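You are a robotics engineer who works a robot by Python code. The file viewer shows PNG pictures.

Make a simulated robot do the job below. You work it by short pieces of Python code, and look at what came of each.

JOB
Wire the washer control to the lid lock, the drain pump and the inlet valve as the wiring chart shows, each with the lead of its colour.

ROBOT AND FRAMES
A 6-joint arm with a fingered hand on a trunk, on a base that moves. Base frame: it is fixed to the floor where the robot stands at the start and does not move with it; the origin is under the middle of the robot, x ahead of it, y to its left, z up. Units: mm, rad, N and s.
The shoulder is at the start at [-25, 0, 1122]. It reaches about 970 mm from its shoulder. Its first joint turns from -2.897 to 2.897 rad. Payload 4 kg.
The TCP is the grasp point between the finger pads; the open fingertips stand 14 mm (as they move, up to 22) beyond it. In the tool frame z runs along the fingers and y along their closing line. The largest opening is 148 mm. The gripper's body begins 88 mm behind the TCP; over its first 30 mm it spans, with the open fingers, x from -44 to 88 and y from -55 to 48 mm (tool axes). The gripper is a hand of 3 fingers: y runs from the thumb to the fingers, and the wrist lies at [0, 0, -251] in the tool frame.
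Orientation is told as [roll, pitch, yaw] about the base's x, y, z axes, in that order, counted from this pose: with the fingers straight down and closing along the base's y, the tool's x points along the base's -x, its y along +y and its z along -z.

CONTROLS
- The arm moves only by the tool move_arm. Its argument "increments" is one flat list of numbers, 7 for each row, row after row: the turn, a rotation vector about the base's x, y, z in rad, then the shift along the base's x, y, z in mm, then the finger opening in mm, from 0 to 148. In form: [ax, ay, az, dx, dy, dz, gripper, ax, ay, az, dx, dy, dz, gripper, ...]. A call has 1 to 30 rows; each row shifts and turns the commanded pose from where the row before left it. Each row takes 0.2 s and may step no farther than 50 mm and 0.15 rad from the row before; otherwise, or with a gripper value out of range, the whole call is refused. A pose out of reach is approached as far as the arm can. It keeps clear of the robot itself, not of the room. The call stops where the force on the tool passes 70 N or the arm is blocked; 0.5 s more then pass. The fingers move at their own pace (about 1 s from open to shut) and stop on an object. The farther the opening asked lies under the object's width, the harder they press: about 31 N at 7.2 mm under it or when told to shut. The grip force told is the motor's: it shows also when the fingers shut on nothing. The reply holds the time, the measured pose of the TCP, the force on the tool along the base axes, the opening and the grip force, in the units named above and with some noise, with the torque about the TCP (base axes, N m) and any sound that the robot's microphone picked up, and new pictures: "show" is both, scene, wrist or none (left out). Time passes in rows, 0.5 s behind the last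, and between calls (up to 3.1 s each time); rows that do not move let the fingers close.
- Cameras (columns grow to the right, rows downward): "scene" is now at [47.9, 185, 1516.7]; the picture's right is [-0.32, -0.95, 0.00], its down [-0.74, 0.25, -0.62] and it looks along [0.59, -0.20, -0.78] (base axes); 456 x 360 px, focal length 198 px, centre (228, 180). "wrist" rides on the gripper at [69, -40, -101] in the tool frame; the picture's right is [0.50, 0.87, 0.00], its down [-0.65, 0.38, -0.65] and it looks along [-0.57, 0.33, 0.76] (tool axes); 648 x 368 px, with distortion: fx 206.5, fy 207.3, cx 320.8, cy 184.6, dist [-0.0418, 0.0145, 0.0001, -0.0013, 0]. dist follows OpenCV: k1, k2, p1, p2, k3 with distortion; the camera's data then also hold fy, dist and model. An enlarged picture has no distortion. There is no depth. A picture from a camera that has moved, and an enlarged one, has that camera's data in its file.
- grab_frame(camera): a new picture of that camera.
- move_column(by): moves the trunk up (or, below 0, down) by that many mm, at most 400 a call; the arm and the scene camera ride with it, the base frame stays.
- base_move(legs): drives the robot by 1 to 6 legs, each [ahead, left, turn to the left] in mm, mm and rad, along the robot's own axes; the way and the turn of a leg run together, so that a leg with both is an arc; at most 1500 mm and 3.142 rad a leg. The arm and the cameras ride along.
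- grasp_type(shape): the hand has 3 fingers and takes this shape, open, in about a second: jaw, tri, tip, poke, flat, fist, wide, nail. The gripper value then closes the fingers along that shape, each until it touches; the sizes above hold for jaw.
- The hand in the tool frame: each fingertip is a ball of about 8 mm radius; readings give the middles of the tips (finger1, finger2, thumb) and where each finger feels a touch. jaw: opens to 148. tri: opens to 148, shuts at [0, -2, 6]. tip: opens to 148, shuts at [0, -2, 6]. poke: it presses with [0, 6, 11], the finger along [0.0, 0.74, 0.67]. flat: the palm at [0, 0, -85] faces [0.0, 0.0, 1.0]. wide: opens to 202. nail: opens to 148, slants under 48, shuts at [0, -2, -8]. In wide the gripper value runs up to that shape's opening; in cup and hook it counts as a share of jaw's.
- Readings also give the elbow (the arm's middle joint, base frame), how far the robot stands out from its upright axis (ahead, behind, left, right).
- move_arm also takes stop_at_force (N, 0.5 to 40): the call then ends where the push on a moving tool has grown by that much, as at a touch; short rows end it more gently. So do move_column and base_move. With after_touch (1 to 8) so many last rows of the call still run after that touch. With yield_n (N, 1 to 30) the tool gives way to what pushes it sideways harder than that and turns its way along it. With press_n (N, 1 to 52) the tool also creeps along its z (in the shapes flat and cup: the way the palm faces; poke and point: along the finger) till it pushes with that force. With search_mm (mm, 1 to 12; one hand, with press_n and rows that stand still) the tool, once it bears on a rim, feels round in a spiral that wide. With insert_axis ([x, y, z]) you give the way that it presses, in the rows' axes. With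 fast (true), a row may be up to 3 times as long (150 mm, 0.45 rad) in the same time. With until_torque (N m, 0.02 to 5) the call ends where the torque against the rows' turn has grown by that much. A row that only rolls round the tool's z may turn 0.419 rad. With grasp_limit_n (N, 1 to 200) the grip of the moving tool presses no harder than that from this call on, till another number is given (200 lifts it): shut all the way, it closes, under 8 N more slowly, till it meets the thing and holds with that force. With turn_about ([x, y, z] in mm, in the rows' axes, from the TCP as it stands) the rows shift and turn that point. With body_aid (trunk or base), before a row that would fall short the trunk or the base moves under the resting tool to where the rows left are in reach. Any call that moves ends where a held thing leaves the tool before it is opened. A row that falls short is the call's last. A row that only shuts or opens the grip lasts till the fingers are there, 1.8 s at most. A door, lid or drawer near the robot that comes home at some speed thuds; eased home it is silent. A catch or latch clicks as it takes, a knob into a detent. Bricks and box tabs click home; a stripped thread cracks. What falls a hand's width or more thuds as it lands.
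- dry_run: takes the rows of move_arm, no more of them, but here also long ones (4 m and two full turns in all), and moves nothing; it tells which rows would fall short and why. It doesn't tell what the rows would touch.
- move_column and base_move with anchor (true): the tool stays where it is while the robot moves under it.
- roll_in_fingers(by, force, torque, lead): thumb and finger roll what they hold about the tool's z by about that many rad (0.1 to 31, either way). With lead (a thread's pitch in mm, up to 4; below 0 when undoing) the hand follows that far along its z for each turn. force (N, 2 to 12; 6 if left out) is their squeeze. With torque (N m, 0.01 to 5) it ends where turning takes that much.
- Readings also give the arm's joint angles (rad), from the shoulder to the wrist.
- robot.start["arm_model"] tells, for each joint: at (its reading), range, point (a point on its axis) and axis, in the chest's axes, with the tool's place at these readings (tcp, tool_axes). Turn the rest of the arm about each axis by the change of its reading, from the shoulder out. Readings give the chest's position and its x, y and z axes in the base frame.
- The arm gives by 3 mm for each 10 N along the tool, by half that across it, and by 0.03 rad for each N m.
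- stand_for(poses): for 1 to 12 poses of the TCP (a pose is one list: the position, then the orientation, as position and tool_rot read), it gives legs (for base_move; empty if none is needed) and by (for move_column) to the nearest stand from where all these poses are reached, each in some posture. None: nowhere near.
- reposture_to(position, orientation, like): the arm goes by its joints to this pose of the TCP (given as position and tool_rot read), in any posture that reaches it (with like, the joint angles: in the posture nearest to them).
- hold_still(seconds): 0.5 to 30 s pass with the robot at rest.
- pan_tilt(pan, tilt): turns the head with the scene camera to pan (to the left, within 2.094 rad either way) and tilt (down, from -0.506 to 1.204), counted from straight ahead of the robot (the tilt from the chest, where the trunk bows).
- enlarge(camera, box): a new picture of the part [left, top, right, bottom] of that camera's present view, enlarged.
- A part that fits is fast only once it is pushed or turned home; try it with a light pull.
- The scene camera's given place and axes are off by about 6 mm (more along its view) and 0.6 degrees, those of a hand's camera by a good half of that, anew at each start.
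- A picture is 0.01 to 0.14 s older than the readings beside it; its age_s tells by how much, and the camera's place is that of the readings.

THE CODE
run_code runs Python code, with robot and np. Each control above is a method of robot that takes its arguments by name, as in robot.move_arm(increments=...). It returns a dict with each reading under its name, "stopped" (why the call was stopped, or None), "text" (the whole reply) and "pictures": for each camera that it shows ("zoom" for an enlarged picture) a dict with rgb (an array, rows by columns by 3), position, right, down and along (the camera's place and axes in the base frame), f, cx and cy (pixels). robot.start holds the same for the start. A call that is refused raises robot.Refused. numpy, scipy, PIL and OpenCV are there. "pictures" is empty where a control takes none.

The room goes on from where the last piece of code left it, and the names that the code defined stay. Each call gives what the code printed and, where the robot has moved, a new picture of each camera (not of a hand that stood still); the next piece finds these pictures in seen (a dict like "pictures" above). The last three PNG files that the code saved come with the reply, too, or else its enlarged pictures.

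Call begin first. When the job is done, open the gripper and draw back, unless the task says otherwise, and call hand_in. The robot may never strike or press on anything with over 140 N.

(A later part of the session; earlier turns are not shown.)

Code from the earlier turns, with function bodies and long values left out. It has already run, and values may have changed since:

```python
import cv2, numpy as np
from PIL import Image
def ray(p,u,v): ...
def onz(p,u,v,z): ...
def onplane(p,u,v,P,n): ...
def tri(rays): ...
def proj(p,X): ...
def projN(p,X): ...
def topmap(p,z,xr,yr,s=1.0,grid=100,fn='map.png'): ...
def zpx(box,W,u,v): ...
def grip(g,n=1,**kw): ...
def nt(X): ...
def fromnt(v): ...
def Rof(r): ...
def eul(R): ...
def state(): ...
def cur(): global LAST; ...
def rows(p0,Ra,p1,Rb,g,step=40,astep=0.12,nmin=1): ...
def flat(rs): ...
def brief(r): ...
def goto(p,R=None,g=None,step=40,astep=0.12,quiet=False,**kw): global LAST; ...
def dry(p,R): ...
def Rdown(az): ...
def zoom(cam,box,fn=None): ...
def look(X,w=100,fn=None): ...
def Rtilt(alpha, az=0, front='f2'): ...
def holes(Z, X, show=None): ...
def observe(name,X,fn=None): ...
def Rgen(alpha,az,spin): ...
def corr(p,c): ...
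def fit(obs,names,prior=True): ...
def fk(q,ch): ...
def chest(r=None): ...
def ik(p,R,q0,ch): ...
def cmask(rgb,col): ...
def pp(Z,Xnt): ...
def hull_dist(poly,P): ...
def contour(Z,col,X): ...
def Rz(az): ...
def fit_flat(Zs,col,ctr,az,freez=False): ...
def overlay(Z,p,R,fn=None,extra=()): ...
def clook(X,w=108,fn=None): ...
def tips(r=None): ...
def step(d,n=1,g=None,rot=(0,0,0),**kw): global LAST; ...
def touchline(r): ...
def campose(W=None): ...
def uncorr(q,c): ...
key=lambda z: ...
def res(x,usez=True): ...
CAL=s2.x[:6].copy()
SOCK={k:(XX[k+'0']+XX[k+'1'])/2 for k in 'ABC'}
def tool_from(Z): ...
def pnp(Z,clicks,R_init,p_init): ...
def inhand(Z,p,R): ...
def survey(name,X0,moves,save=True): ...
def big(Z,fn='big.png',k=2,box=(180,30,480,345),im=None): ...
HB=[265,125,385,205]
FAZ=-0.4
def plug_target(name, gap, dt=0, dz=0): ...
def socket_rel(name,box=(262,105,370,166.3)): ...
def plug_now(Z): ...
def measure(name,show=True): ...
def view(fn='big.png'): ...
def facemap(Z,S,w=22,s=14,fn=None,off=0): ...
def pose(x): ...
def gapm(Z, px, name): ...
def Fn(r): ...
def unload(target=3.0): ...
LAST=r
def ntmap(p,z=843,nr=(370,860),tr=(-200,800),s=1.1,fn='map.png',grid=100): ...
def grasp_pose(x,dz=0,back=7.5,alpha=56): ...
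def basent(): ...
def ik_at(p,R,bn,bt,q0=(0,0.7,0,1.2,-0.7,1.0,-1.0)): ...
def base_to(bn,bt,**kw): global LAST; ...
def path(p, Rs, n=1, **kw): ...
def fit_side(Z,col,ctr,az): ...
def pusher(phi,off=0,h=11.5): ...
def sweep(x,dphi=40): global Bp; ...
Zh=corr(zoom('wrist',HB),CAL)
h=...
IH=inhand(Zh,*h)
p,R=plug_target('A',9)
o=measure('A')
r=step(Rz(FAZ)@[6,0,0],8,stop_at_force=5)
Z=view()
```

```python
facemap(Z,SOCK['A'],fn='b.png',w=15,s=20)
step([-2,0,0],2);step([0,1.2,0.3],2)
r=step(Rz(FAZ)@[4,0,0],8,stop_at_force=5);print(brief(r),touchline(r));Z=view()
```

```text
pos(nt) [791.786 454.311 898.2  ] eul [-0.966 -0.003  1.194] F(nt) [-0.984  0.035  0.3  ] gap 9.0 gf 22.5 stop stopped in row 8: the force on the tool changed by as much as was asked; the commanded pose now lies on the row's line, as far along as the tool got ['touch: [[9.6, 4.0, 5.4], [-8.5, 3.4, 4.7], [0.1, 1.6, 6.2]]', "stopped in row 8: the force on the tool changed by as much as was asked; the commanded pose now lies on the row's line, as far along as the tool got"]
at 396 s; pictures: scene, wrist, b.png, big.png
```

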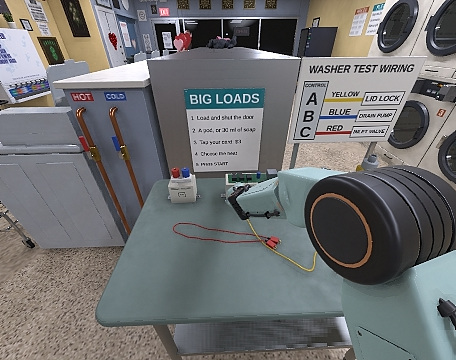

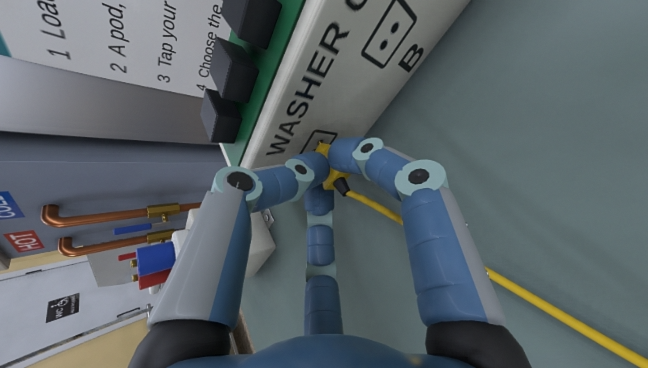

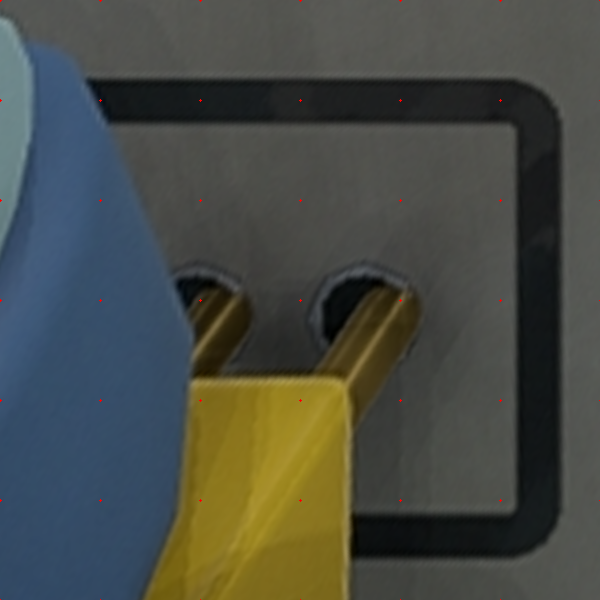

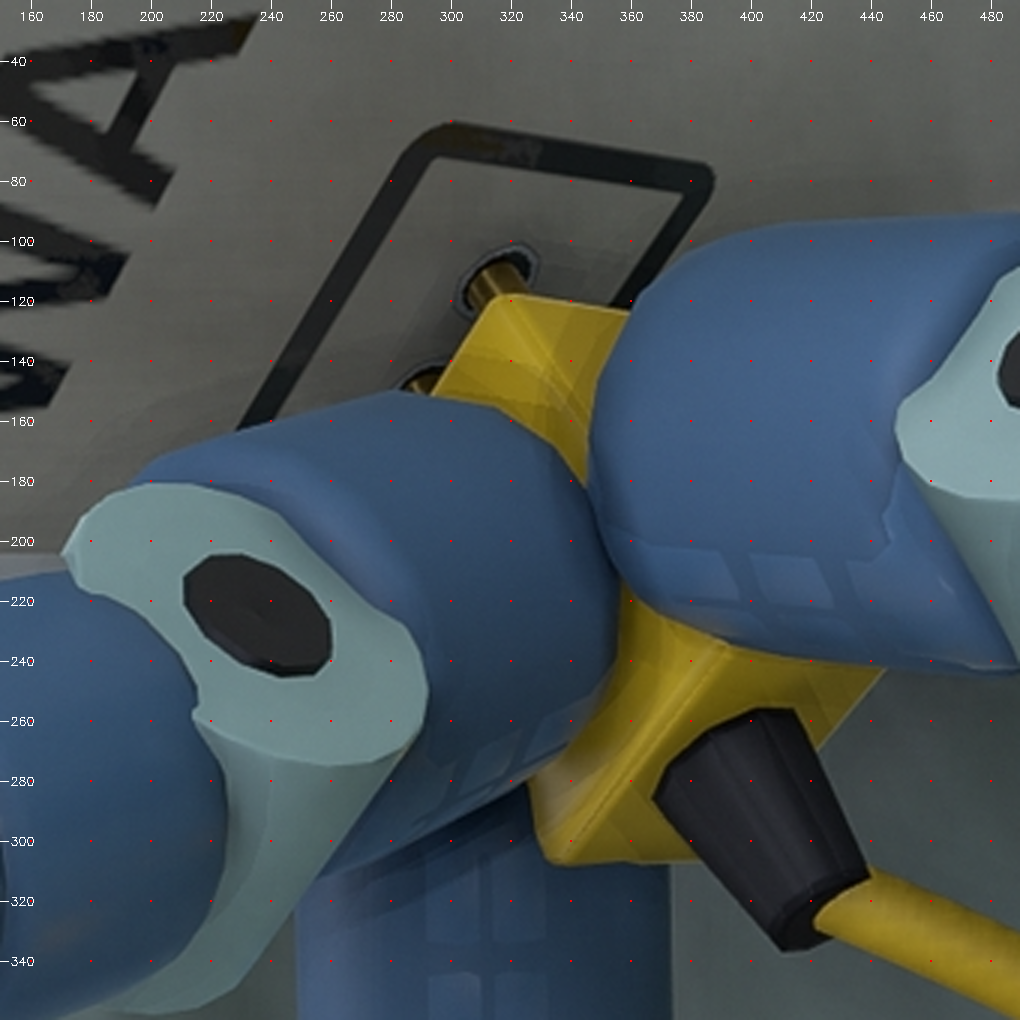

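```python
def push_home(maxn=10,fmax=19,k=0.17,z0=0.0):
    dz=z0;snap=False
    for i in range(maxn):
        f=-nt(np.array(LAST['wrist_force']))[0];want=-k*max(f+2.5,0);d=min(0,want-dz);dz+=d
        r=step([2,-0.015,d],3);s_=[l for l in r['text'].split('\n') if 'heard' in l]
        print(brief(r)[:125],s_)
        if s_ and not snap: snap=True;continue
        if snap or -nt(np.array(r['wrist_force']))[0]>fmax or r['stopped']: break
    return snap
print(push_home(z0=0.5))
Z=view();facemap(Z,SOCK['A'],fn='b.png')
```

```text
pos(nt) [793.66  454.742 896.6  ] eul [-0.966 -0.003  1.194] F(nt) [-5.59   0.232  1.3  ] gap 9.3 gf 22.9 stop None []
pos(nt) [794.199 454.742 896.7  ] eul [-0.966 -0.003  1.194] F(nt) [-8.281 -0.311  1.8  ] gap 9.3 gf 22.9 stop None []
pos(nt) [793.4   454.852 897.5  ] eul [-0.966 -0.003  1.194] F(nt) [-8.951  0.282  1.6  ] gap 9.3 gf 23.3 stop None []
pos(nt) [795.332 454.336 896.   ] eul [-0.966 -0.003  1.196] F(nt) [-9.045  0.783  2.6  ] gap 8.8 gf 21.2 stop None []
pos(nt) [798.916 454.268 896.5  ] eul [-0.966 -0.004  1.196] F(nt) [-8.544  0.877  2.   ] gap 8.9 gf 21.5 stop None ['heard: snap']
pos(nt) [800.383 454.642 896.1  ] eul [-0.964 -0.004  1.196] F(nt) [-12.351   1.501   1.7  ] gap 8.9 gf 22.2 stop None []
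True
at 402 s; pictures: scene, wrist, big.png, b.png
```

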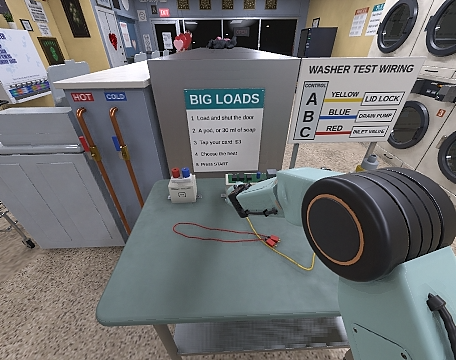

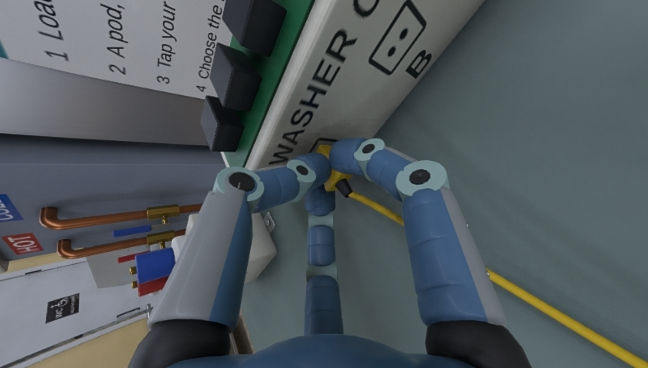

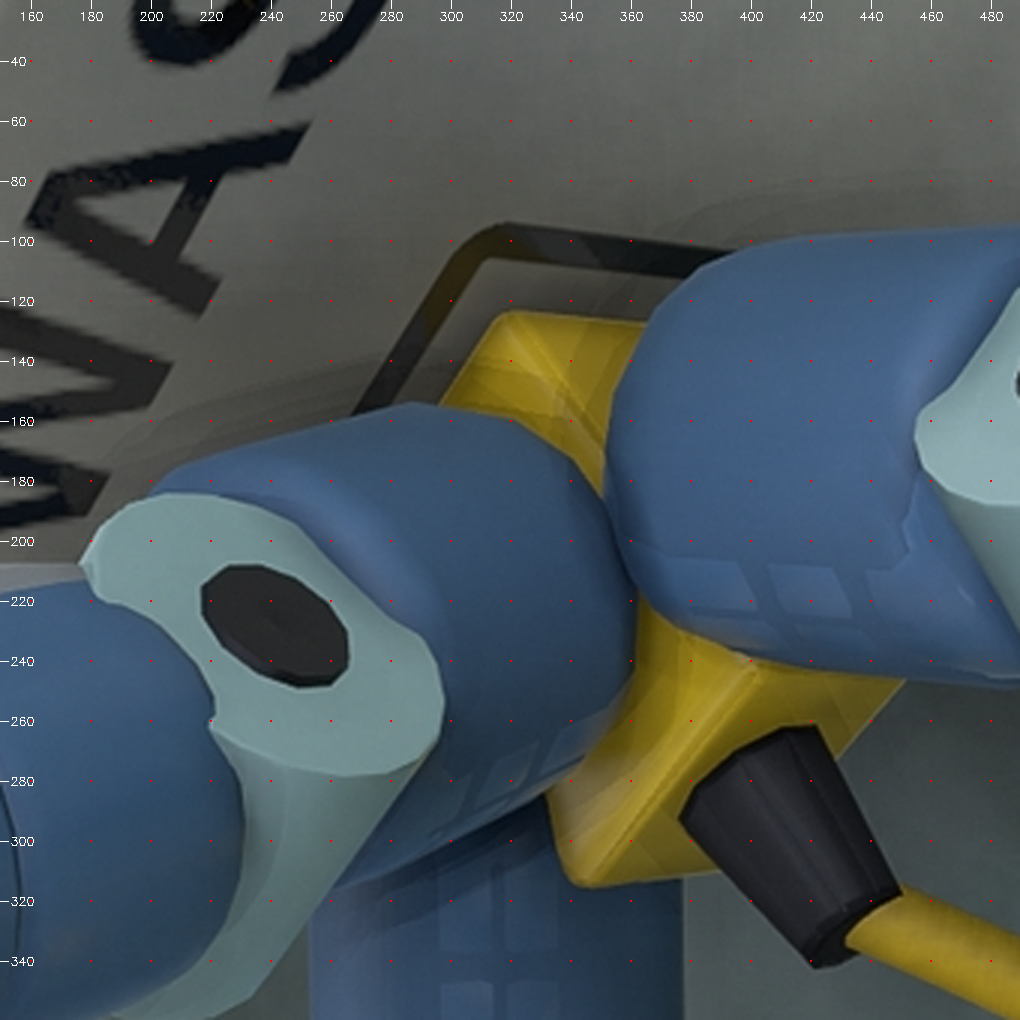

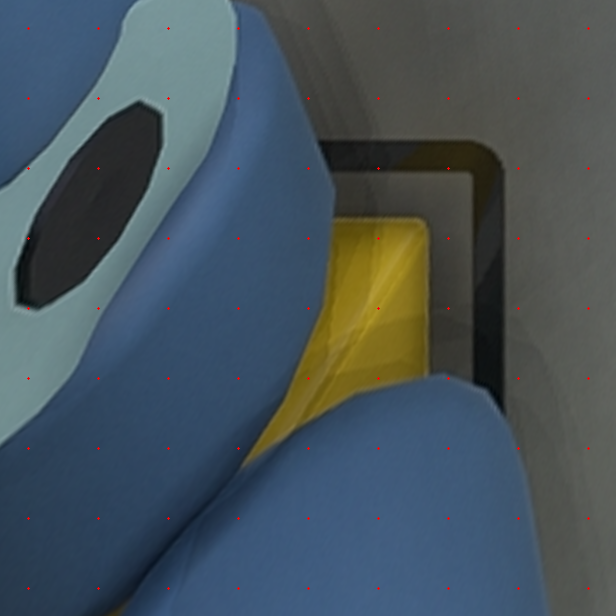

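```python
def release(name):
    step([1.5,0,-0.4],3);print(brief(LAST)[:125])
    unload(3.0);Z=view('c.png');a=facemap(Z,SOCK[name])
    step([1,0,0.7],2)
    r=step([0,0,0],3,g=15);print(brief(r),touchline(r))
    r=step([-3,0,1],3,g=21,stop_at_force=6);print(brief(r),touchline(r))
    r=step([-6,0,3],3,g=30,stop_at_force=6);print(brief(r),touchline(r))
    Z=view('c.png');b=facemap(Z,SOCK[name]);Image.fromarray(np.hstack([a,b])).save('b.png')
    import os;os.remove('c.png')
release('A')
r=step([-25,0,30],4,g=36,stop_at_force=4);print(brief(r))
```

```text
pos(nt) [800.847 454.828 895.7  ] eul [-0.964 -0.003  1.194] F(nt) [-14.372  -0.712   1.6  ] gap 10.3 gf 26.9 stop None
4 pos(nt) [798.396 454.49  895.   ] eul [-0.969  0.     1.194] F(nt) [2.366 1.889 2.45 ] gap 10.1 gf 26.6 stop None ['touch: [[8.8, 4.1, 5.4], [-8.3, 4.1, 4.8], [0.3, 0.2, 6.5]]']
pos(nt) [797.804 453.282 895.5  ] eul [-0.966 -0.002  1.194] F(nt) [-0.309  0.716  0.85 ] gap 15.0 gf 0.1 stop None ['touch: [-, [-9.7, 4.5, 5.2], -]']
pos(nt) [796.335 454.523 896.8  ] eul [-0.966 -0.002  1.194] F(nt) [0.573 1.524 0.8  ] gap 20.3 gf 0.1 stop None []
pos(nt) [790.653 454.179 899.3  ] eul [-0.966 -0.002  1.194] F(nt) [ 0.261 -0.649  0.   ] gap 30.8 gf 0.0 stop None []
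pos(nt) [764.749 454.005 930.3  ] eul [-0.966 -0.002  1.194] F(nt) [1.652 0.449 0.   ] gap 37.1 gf 0.1 stop None
at 416 s; pictures: scene, wrist, b.png
```

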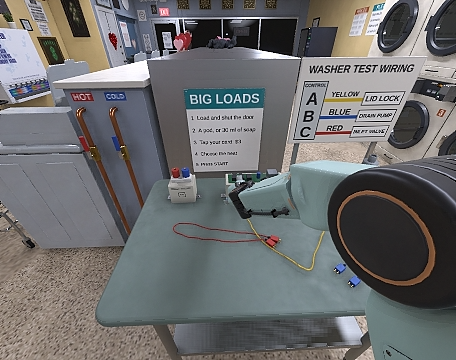

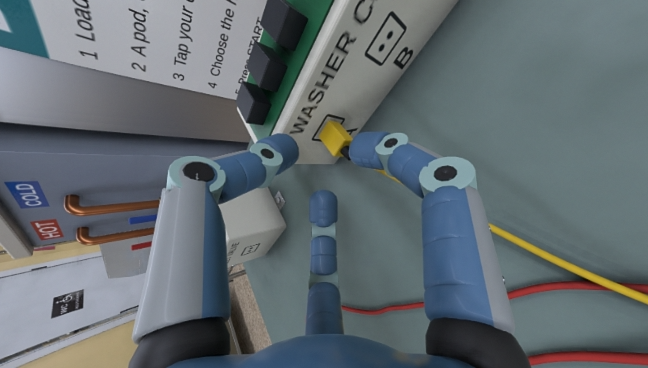

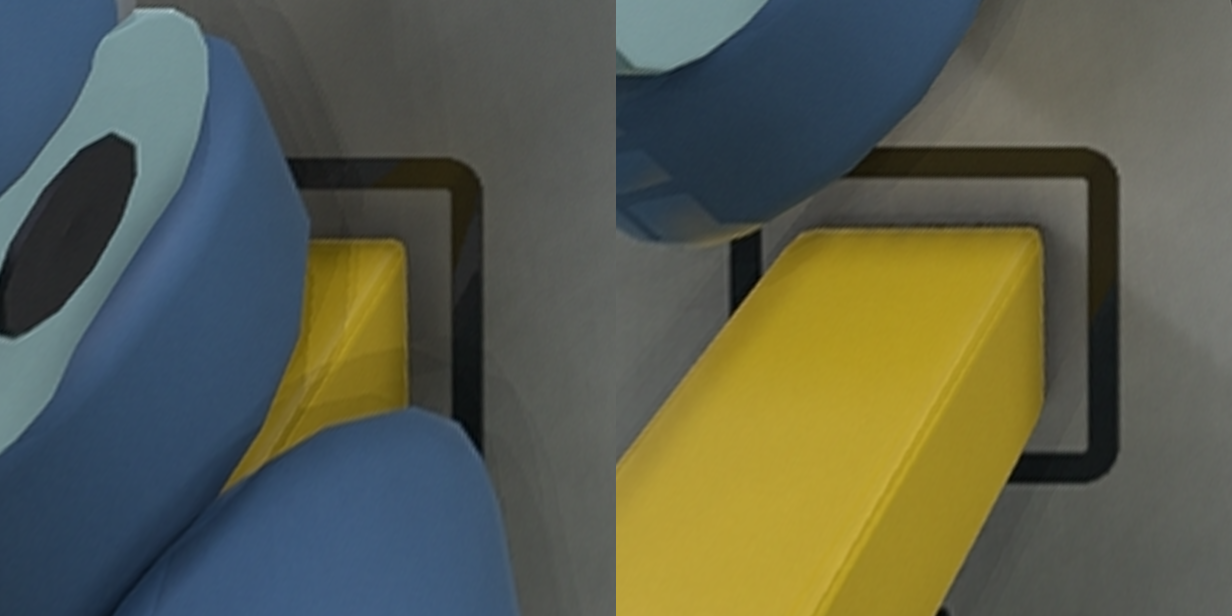

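```python
path([560,360,1000],[Rgen(30,0,90),Rgen(15,0,45),Rgen(0,0,0)],g=148)
W=corr(robot.grab_frame(camera='wrist')['pictures']['wrist'],CAL);ntmap(W,nr=(440,850),tr=(100,720),s=1.7,grid=50)
Z=clook([570,360,846],190,'a.png')
goto([500,165,930],Rgen(0,0,0))
ZB=clook([472,160,846],180,'b.png')
```

```text
pos(nt) [558.824 360.877 999.   ] eul [ 0.005  0.    -0.905] F(nt) [0.073 0.891 1.5  ] gap 147.0 gf 0.1 stop None
joints [-0.127, 0.12, 0.0, 1.548, -0.023, 1.264, -0.913]
pos(nt) [499.887 164.848 929.6  ] eul [ 0.003  0.007 -0.908] F(nt) [ 0.334  0.242 -0.9  ] gap 147.0 gf 0.1 stop None
at 427 s; pictures: scene, wrist, map.png, a.png, b.png
```

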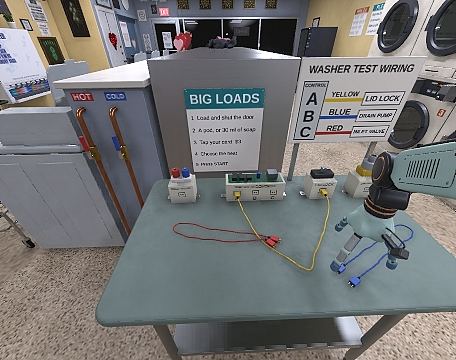

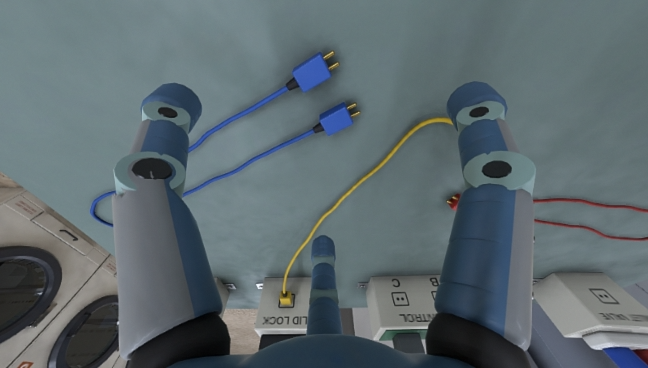

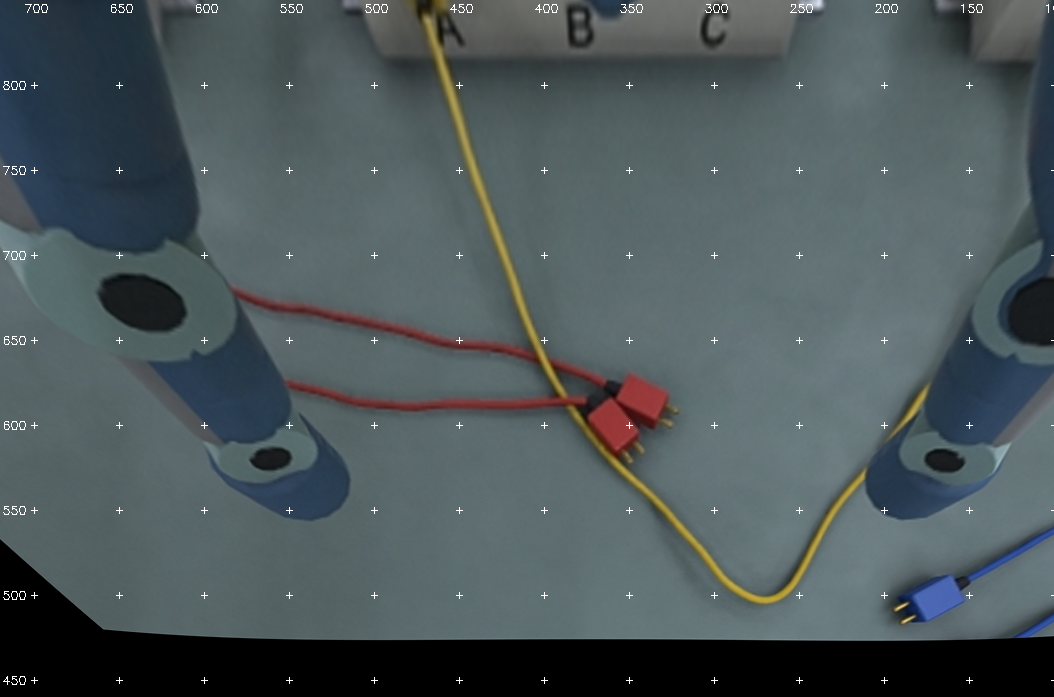

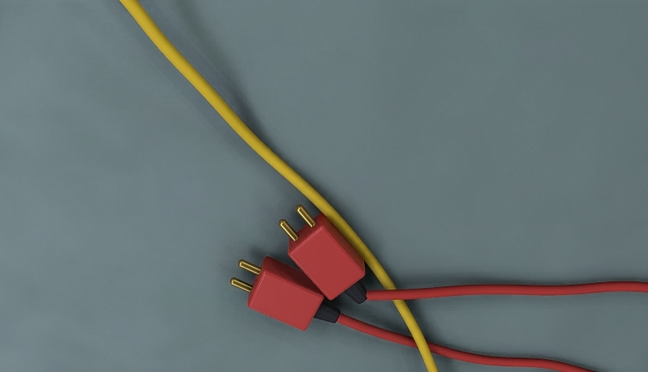

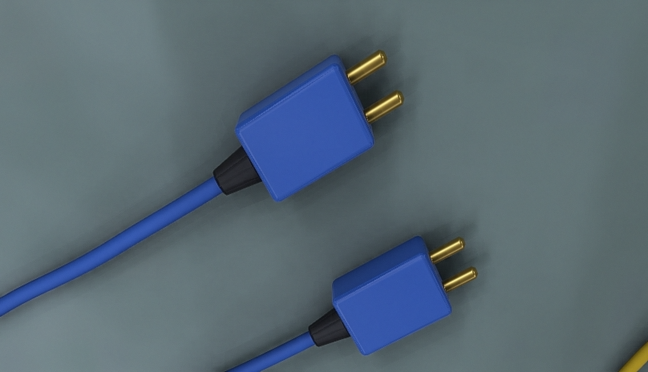

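```python
b1=fit_flat([ZB],'b',[499,178],119);b2=fit_flat([ZB],'b',[455,147],119)
im=overlay(ZB,*b1[1]);Zt=dict(ZB);Zt['rgb']=im;overlay(Zt,*b2[1],'a.png')
p,R=grasp_pose(b1[0],alpha=52,back=7.5)
for bn,bt in [(20,100),(30,150),(0,120)]:
    print(ik_at(p,R,bn,bt,q0=(0.3,0.7,0,1.2,0.5,1.7,0.5)),ik_at(p+[0,0,60],R,bn,bt,q0=(0.3,0.7,0,1.2,0.5,1.7,0.5)),ik_at([800,379,896],Rgen(55,0,120),bn,bt,q0=(0,0.5,0,1.4,-1,0.4,-2)))
```

```text
plug centre [499.109 175.341 117.783   0.   ] rms 0.3399961049428742
plug centre [460.533 154.696 118.176   0.   ] rms 0.2681051686064649
(array([0.18, 0.68, 0.  , 1.3 , 0.7 , 1.62, 0.69]), np.float64(0.0)) (array([0.19, 0.6 , 0.  , 1.26, 0.71, 1.71, 0.76]), np.float64(0.0)) (array([-0.44,  0.82,  0.  ,  0.96, -1.09,  0.46, -1.91]), np.float64(0.0))
(array([0.27, 0.68, 0.  , 1.3 , 0.66, 1.67, 0.63]), np.float64(0.0)) (array([0.27, 0.61, 0.  , 1.26, 0.67, 1.77, 0.69]), np.float64(0.0)) (array([-0.37,  0.72,  0.  ,  1.16, -1.24,  0.37, -1.77]), np.float64(0.0))
(array([0.21, 0.74, 0.  , 1.17, 0.7 , 1.69, 0.71]), np.float64(0.0)) (array([0.21, 0.67, 0.  , 1.13, 0.71, 1.78, 0.78]), np.float64(0.0)) (array([-0.4 ,  0.86,  0.  ,  0.88, -0.98,  0.45, -2.04]), np.float64(0.0))
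at 427 s; pictures: a.png
```

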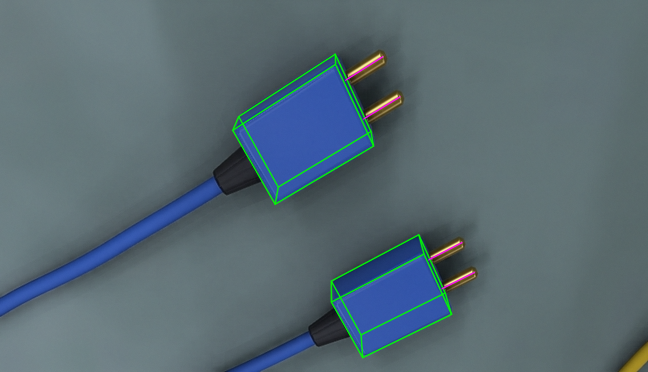

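```python
goto([520,300,980],Rgen(0,0,0),g=32)
base_to(25,130)
path(p+[0,0,60],[Rgen(20,118,180),Rgen(40,118,140),R])
goto(p+[0,0,13],R,step=12)
Z=clook([*b1[0][:2],847],150);overlay(Z,*b1[1],'a.png');print(p,nt(campose()[0]),tips())
```

```text
pos(nt) [520.006 300.867 980.4  ] eul [-0.004 -0.007 -0.907] F(nt) [-0.798 -0.428 -0.5  ] gap 90.4 gf 0.1 stop None
base [ 25.871 127.339   0.   ] -0.374 pos(nt) [445.156 125.925 981.5  ] eul [-0.002 -0.005 -0.906] F(nt) [ 0.817  0.113 -0.2  ] gap 31.0 gf 0.1 stop None
pos(nt) [501.552 168.75  920.9  ] eul [-0.905 -0.006 -3.036] F(nt) [-0.166 -0.39   0.4  ] gap 31.0 gf 0.0 stop None
joints [0.236, 0.604, 0.0, 1.258, 0.684, 1.749, 0.728]
pos(nt) [501.883 170.608 873.5  ] eul [-0.915  0.    -3.036] F(nt) [-0.315 -0.558 -0.2  ] gap 31.0 gf 0.0 stop None
[501.939 169.969 860.974] [501.295 169.564 872.62 ] [[521.281 178.    860.331]
 [484.597 158.17  860.074]
 [493.239 188.179 889.101]]
at 442 s; pictures: scene, wrist, a.png
```

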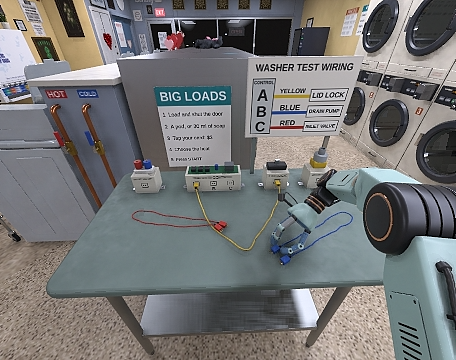

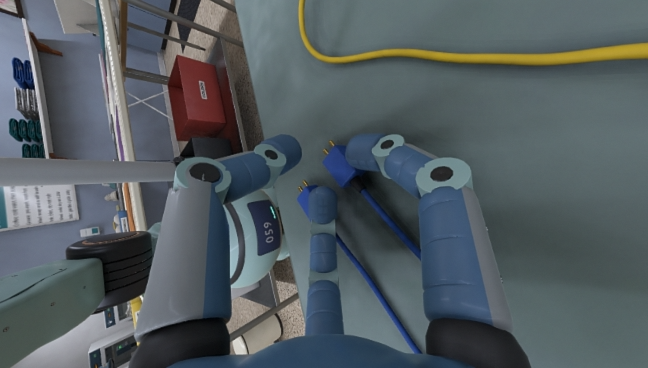

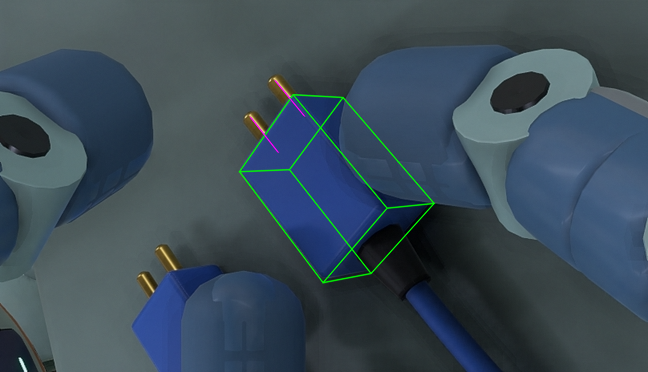

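```python
def descend(x,pose_,d0=13):
    step([0,0,0],2,g=26);ims=[]
    for d in (d0-7,4,6):
        r=step([0,0,-d],6,stop_at_force=2);print(brief(r)[:125],r.get('touch'),tips()[:2,2])
        Z=clook([*x[:2],847],150);ims.append(overlay(Z,*pose_)[:,150:520])
        if r['stopped']: break
    Image.fromarray(np.hstack(ims)).save('a.png')
step(Rz(b1[0][2])@[0.3,-0.3,0],1)
descend(*b1,d0=12)
```

```text
pos(nt) [502.643 171.668 869.2  ] eul [-0.915  0.    -3.036] F(nt) [-0.371 -0.149 -0.2  ] gap 26.6 gf 0.2 stop None None [857.433 858.244]
pos(nt) [503.144 171.761 865.1  ] eul [-0.915  0.    -3.036] F(nt) [-0.13   0.055 -0.3  ] gap 26.6 gf 0.0 stop None None [853.333 854.144]
pos(nt) [502.755 170.851 859.7  ] eul [-0.915  0.002 -3.036] F(nt) [-0.167  0.148  2.5  ] gap 25.0 gf 0.0 stop stopped in row [[20.9, 16.8, 10.4], [-20.5, 17.5, 11.5], None] [847.969 847.615]
at 448 s; pictures: scene, wrist, a.png
```

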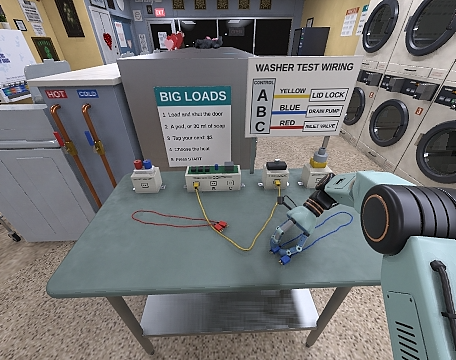

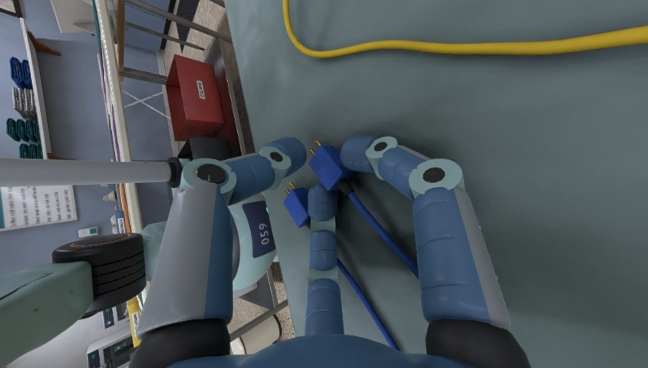

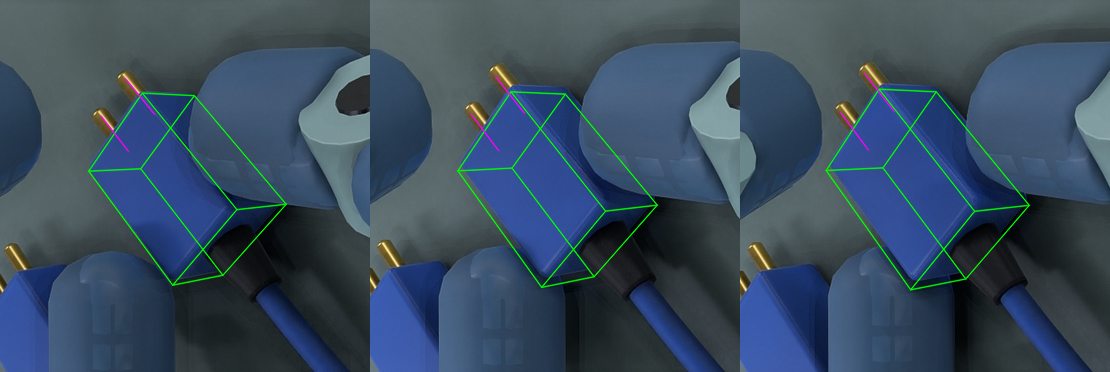

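```python
def close_lift():
    step([0,0,0.5],1,g=21);r=step([0,0,0],2,g=17);print(brief(r)[-60:],r.get('touch'))
    r=step([0,0,0],3,g=6);print(brief(r)[-60:],r.get('touch'))
    if r['gripper_force']>8:
        r=step([0,0,25],5,g=5);print(brief(r),r['fingertips'],r.get('touch'))
    Z=corr(zoom('wrist',HB),CAL);big(Z);return Z
Zh=close_lift()
```

```text
.036] F(nt) [ 0.041 -0.21  -0.22 ] gap 15.7 gf 0.1 stop None [[8.8, 9.0, 7.6], [-9.2, 8.7, 7.2], None]
036] F(nt) [-0.182  0.078  0.4  ] gap 15.0 gf 31.2 stop None [[8.9, 2.5, 4.8], [-8.7, 3.3, 5.3], [-0.1, -1.7, 4.6]]
pos(nt) [503.108 170.777 885.   ] eul [-0.915  0.002 -3.036] F(nt) [-0.611 -0.892  0.2  ] gap 14.5 gf 31.0 stop None [[12.4, 3.5, 4.8], [-14.4, 4.8, 4.5], [-0.4, -3.9, 0.4]] [[9.5, 4.1, 5.6], [-9.0, 4.1, 4.0], [-0.1, -0.8, 4.9]]
at 452 s; pictures: scene, wrist, big.png
```

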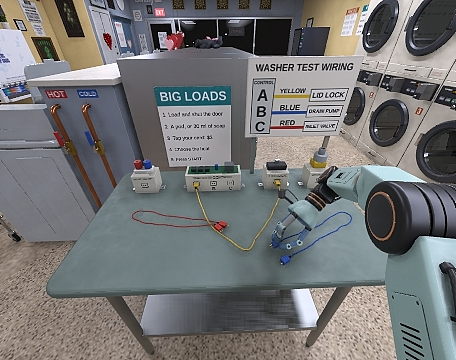

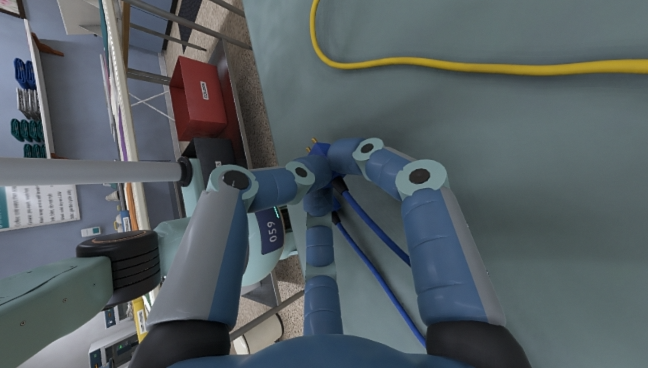

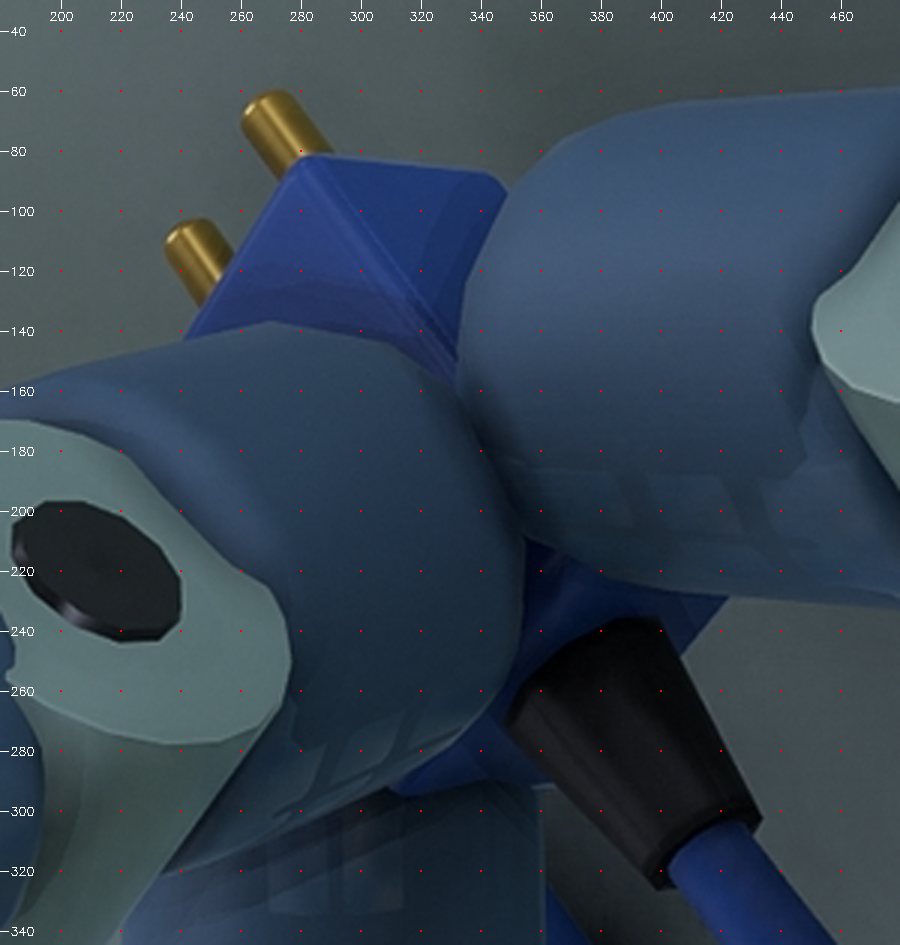

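```python
def via(wps,step_=20,astep=0.08):
    for q,a in wps:
        R=Rgen(*a) if len(a)==3 and not hasattr(a,'shape') else a
        d=dry(q,R)
        if not d.startswith('every'): print(d);raise RuntimeError('reach')
        goto(q,R,step=step_,astep=astep,quiet=True)
        print(nt(np.array(LAST['position'])),LAST['joint angles'],LAST['gripper_force'],LAST['finger_gap'],nt(np.array(LAST['wrist_force'])),LAST['stopped'])
        if LAST['stopped']: raise RuntimeError('stopped')
via([([515,182,930],(42,105,120)),([590,205,935],(28,70,120)),([660,240,935],(22,35,120)),([710,300,930],(25,10,120)),([735,360,920],(40,0,120)),([755,379,899],(54,0,120))])
Zh=corr(zoom('wrist',HB),CAL);big(Zh)
```

```text
[515.175 183.388 930.6  ] [0.208, 0.443, 0.0, 1.428, 0.686, 1.48, 0.888] 31.0 13.8 [-0.223  0.018 -0.1  ] None
[589.382 203.627 935.9  ] [0.073, 0.358, 0.0, 1.447, 0.555, 1.063, 1.592] 31.3 12.9 [-0.148 -0.167 -0.3  ] None
[659.789 241.091 935.2  ] [-0.099, 0.443, 0.0, 1.271, 0.215, 0.89, 2.522] 30.7 12.8 [-0.017 -0.761 -0.2  ] None
would fall short: row 2 (row 2: joint 6 at its end (1 is at the shoulder); short by 26.0 mm and 0.14 rad; another posture of the arm reaches the last pose; with body_aid the robot looks for a place from which the rows are in reach)
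fingertips at the last pose, as now bent (base frame): [[767.0, 0.0, 924.0], [772.0, 27.0, 924.0], [775.0, 12.0, 930.0]]
Traceback (most recent call last):
  File "code90", line 10, in <module>
    via([([515,182,930],(42,105,120)),([590,205,935],(28,70,120)),([660,240,935],(22,35,120)),([710,300,930],(25,10,120)),([735,360,920],(40,0,120)),([755,379,899],(54,0,120))])
    ~~~^^^^^^^^^^^^^^^^^^^^^^^^^^^^^^^^^^^^^^^^^^^^^^^^^^^^^^^^^^^^^^^^^^^^^^^^^^^^^^^^^^^^^^^^^^^^^^^^^^^^^^^^^^^^^^^^^^^^^^^^^^^^^^^^^^^^^^^^^^^^^^^^^^^^^^^^^^^^^^^^^^^^^^^^^^
  File "code90", line 6, in via
    if not d.startswith('every'): print(d);raise RuntimeError('reach')
                                           ^^^^^^^^^^^^^^^^^^^^^^^^^^^
RuntimeError: reach
at 462 s; pictures: scene, wrist
```

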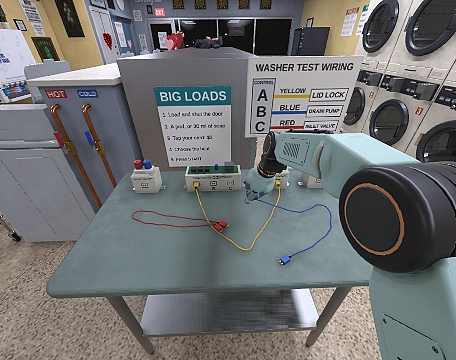

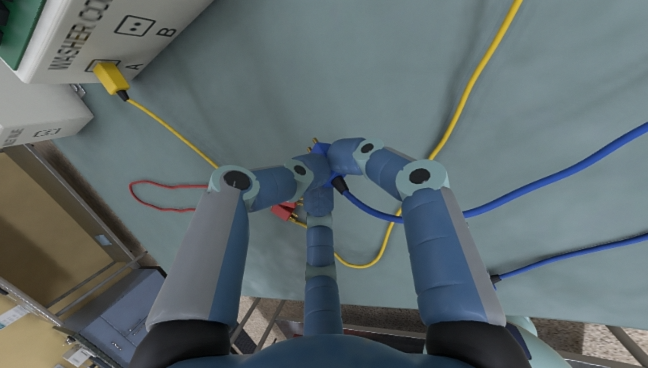

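```python
via([([725,250,930],(30,30,120))])
base_to(30,255)
print(ik_at([725,378,930],Rgen(30,30,120),30,590,q0=LAST['joint angles']),ik_at([800,379,896],Rgen(55,0,120),30,590,q0=(0.3,0.7,0,1.2,1.2,0.4,1.9)))
base_to(30,590,anchor=True);print(LAST['joint angles'])
r=robot.pan_tilt(pan=-0.45,tilt=0.6)
```

```text
[726.884 250.064 928.5  ] [-0.096, 0.571, 0.0, 1.098, 0.26, 0.806, 2.581] 31.2 12.6 [ 0.484 -0.668 -1.3  ] None
base [ 30.456 257.761   0.   ] -0.37 pos(nt) [731.067 376.66  927.8  ] eul [-0.518 -0.002  1.707] F(nt) [-0.501 -0.094 -1.1  ] gap 12.6 gf 30.7 stop None
(array([0.45, 0.78, 0.  , 0.73, 0.56, 1.17, 2.04]), np.float64(0.0)) (array([0.36, 0.7 , 0.  , 1.2 , 1.28, 0.34, 1.74]), np.float64(0.0))
base [ 31.336 588.022   0.   ] -0.379 pos(nt) [730.655 378.758 927.9  ] eul [-0.518 -0.002  1.707] F(nt) [-0.259 -0.428 -0.1  ] gap 12.4 gf 30.9 stop None
[0.449, 0.81, 0.0, 0.679, 0.543, 1.192, 2.068]
at 475 s; pictures: scene, wrist
```

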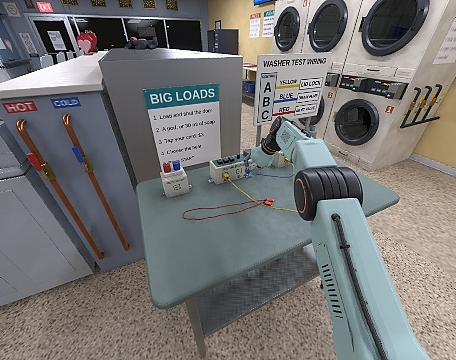

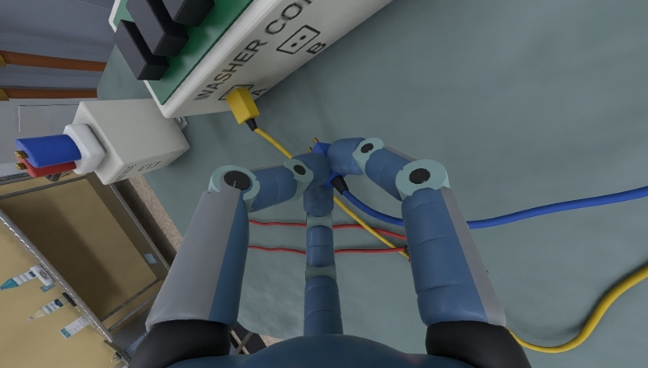

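```python
via([([740,379,920],(45,15,120)),([755,379,899],(54,0,120))])
Zh=corr(zoom('wrist',HB),CAL);big(Zh)
```

```text
[739.381 379.571 921.5  ] [0.456, 0.618, 0.0, 1.192, 0.939, 0.698, 1.855] 30.9 12.4 [-0.055 -0.13   0.   ] None
[754.758 378.855 898.7  ] [0.386, 0.586, 0.0, 1.4, 1.468, 0.344, 1.518] 30.4 12.4 [ 0.279 -0.427 -0.5  ] None
at 480 s; pictures: scene, wrist, big.png
```

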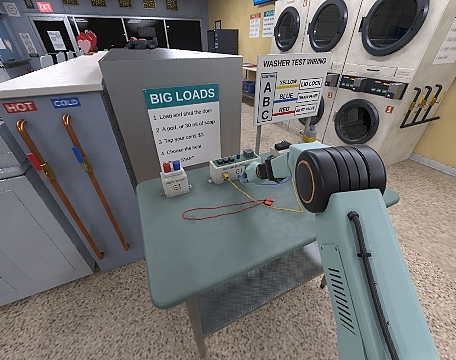

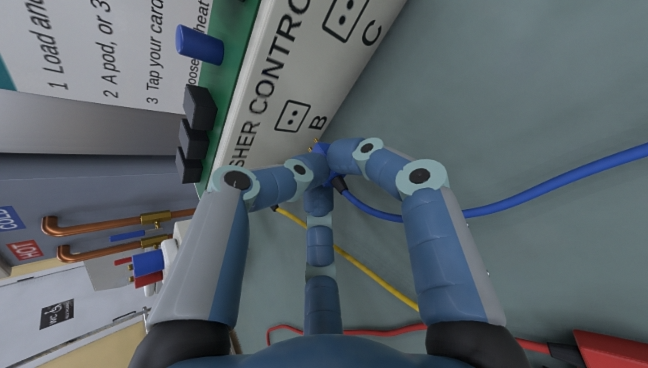

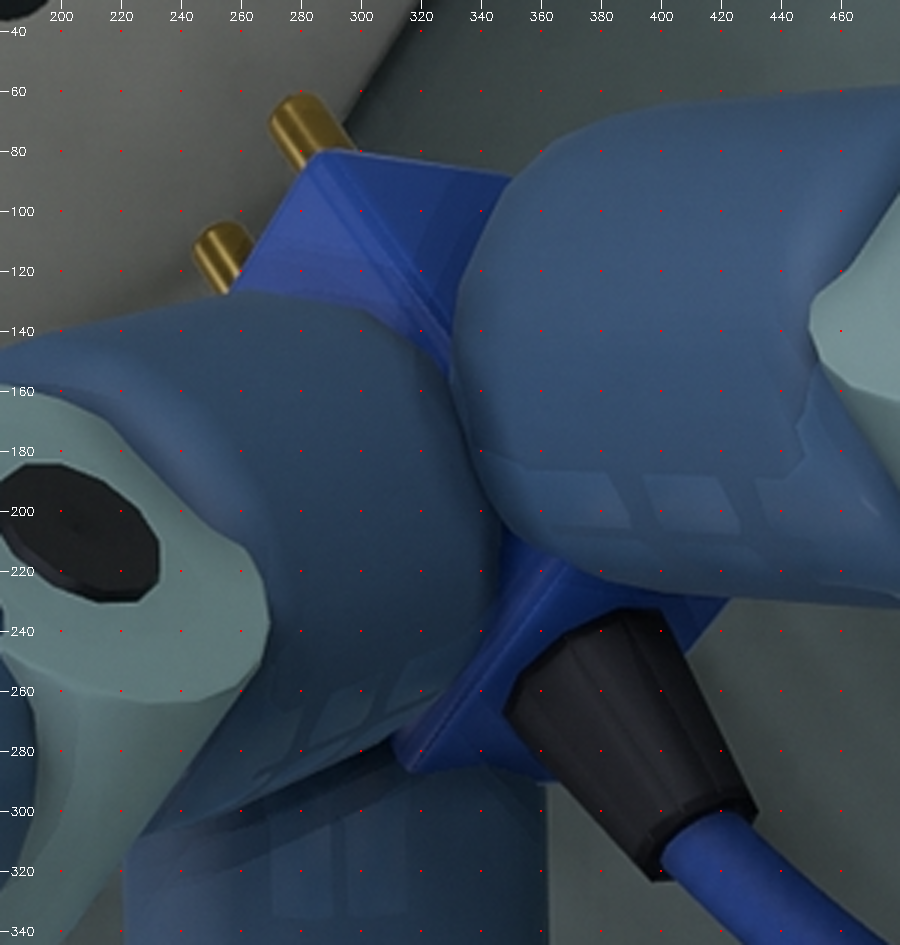

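```python
h=pnp(Zh,{'pr':(277,67),'pl':(251,110),'ftr':(286,79),'rtl':(308,294),'rtr':(376,210),'boot':(415,311)},Rz(0),np.array([776,379,888.]))
IH=inhand(Zh,*h);print(IH[0])
BIAS=np.array([0,0.8,0.3])
def approach(name):
    p,R=plug_target(name,10)
    goto(p,R,step=8,astep=0.03);o=measure(name)
    step(o+BIAS-[5.5,0,0],2);o=measure(name)
    step(o+BIAS-[2.5,0,0],2);o=measure(name);print(brief(LAST),LAST['joint angles']);return o
o=approach('B')
```

```text
face [776.81  378.711 884.761] ypr [-0.49   3.405  0.299] res [-0.1  0.4 -0.1 -1.1  0.1  0.8  0.6  0.7  0.  -1.2 -0.5  0.4]
[-1.019 -3.333 25.534]
pos(nt) [776.113 378.818 896.8  ] eul [-0.997  0.003  1.187] F(nt) [ 0.167 -0.148  0.5  ] gap 12.3 gf 31.0 stop None
socket [817.5   379.734 884.811] tips [807.814 379.785 884.682] offset [9.686 0.017 0.129] [-0.453 -0.024  0.18 ]
socket [817.719 378.886 885.328] tips [812.435 379.318 886.351] offset [ 5.287 -0.395 -1.023] [-0.423  0.042  0.081]
socket [818.316 378.917 884.544] tips [815.856 380.542 883.775] offset [ 2.472 -1.608  0.768] [-0.436  0.026  0.08 ]
pos(nt) [784.727 379.909 895.8  ] eul [-0.997  0.003  1.187] F(nt) [ 0.315  0.558 -0.9  ] gap 12.3 gf 31.0 stop None [0.37, 0.653, 0.0, 1.318, 1.599, 0.337, 1.403]
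at 483 s; pictures: scene, wrist, big.png
```

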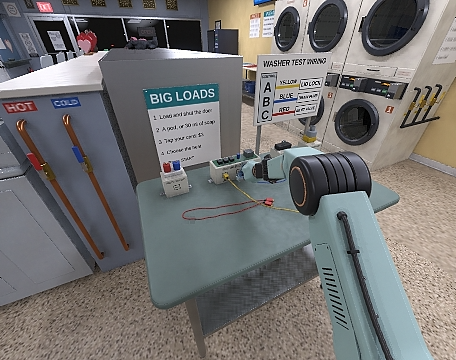

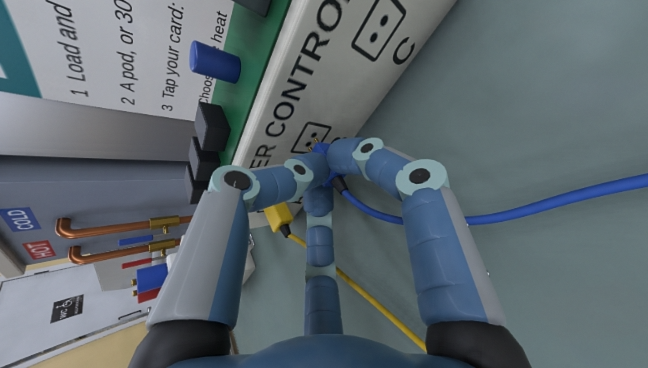

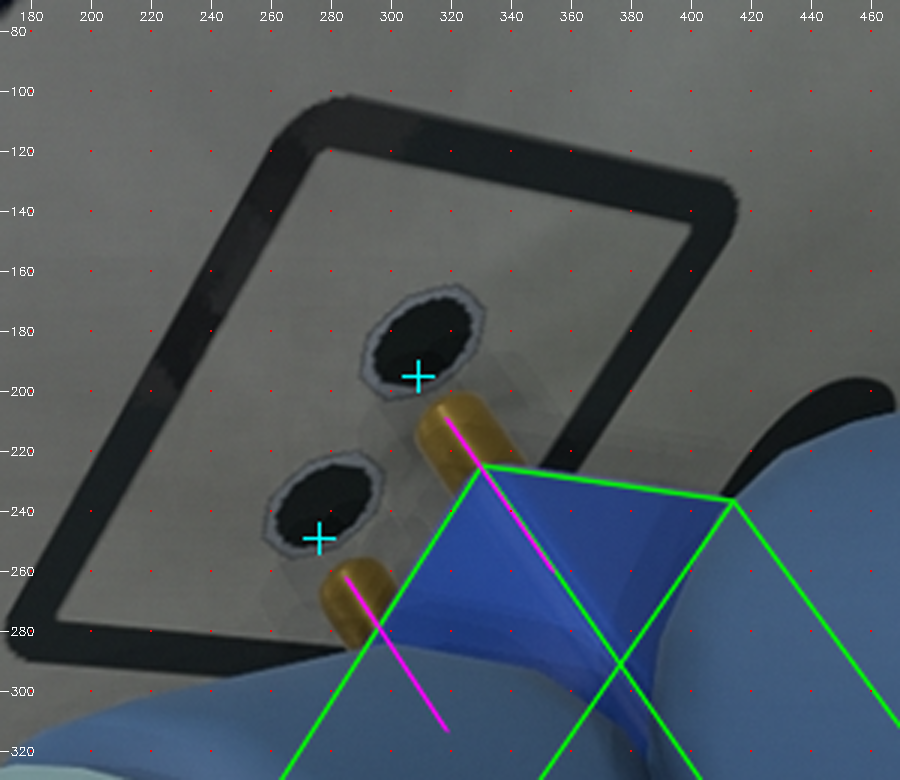

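```python
step([0,-0.5,0.4])
def probe(name,d=5.5):
    r=step(Rz(FAZ)@[d,0,0],8,stop_at_force=5);print(brief(r)[:130])
    Z=view('a.png');import os;os.remove('a.png');facemap(Z,SOCK[name],fn='b.png',w=15,s=20)
probe('B')
```

```text
pos(nt) [787.348 378.484 896.8  ] eul [-0.997  0.001  1.186] F(nt) [-1.877  0.647 -0.5  ] gap 12.5 gf 30.9 stop None
at 485 s; pictures: scene, wrist, b.png
```

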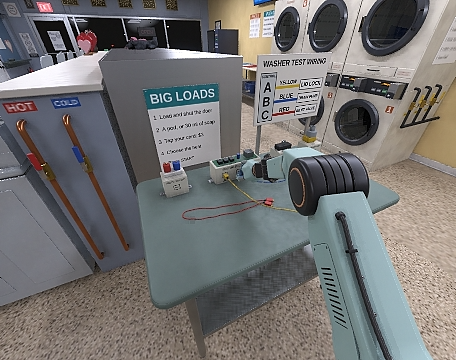

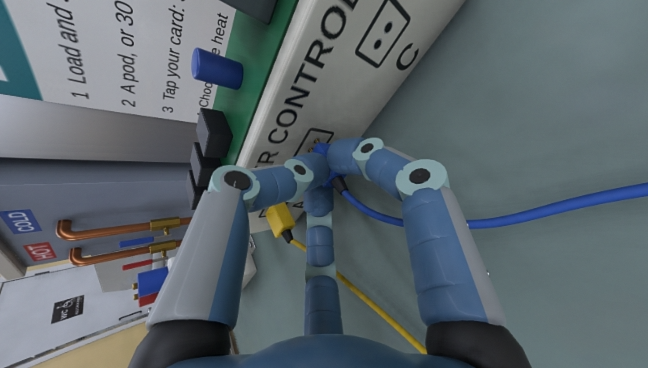

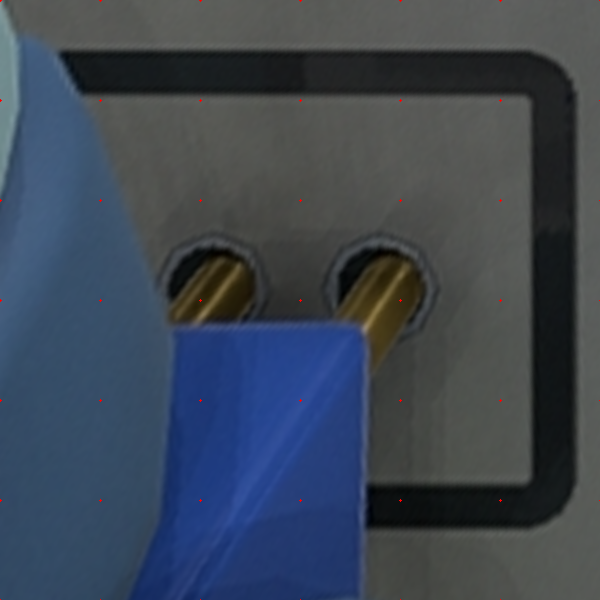

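```python
step([0,0.4,0]);print(push_home(z0=-0.3))
Z=view();facemap(Z,SOCK['B'],fn='b.png')
```

```text
pos(nt) [789.406 380.605 895.7  ] eul [-0.997  0.003  1.187] F(nt) [-3.139  0.57   0.1  ] gap 12.6 gf 31.0 stop None []
pos(nt) [789.538 379.472 896.5  ] eul [-0.994  0.001  1.187] F(nt) [-5.813  0.25  -0.6  ] gap 12.6 gf 31.2 stop None []
pos(nt) [791.633 380.961 895.3  ] eul [-0.994  0.001  1.187] F(nt) [-8.433  1.137  1.   ] gap 13.0 gf 30.6 stop None []
pos(nt) [792.137 379.439 895.8  ] eul [-0.994  0.003  1.189] F(nt) [-10.94    1.745   0.7  ] gap 12.4 gf 30.9 stop None []
pos(nt) [794.553 378.255 895.5  ] eul [-0.994  0.001  1.189] F(nt) [-8.656  1.694  1.9  ] gap 12.4 gf 31.0 stop None []
pos(nt) [795.591 379.427 896.2  ] eul [-0.994  0.001  1.189] F(nt) [-11.201   1.856   1.2  ] gap 12.4 gf 31.4 stop None ['heard: snap']
pos(nt) [795.907 379.446 896.3  ] eul [-0.995  0.002  1.19 ] F(nt) [-15.416   1.886   0.   ] gap 12.3 gf 30.6 stop None []
True
at 492 s; pictures: scene, wrist, big.png, b.png
```

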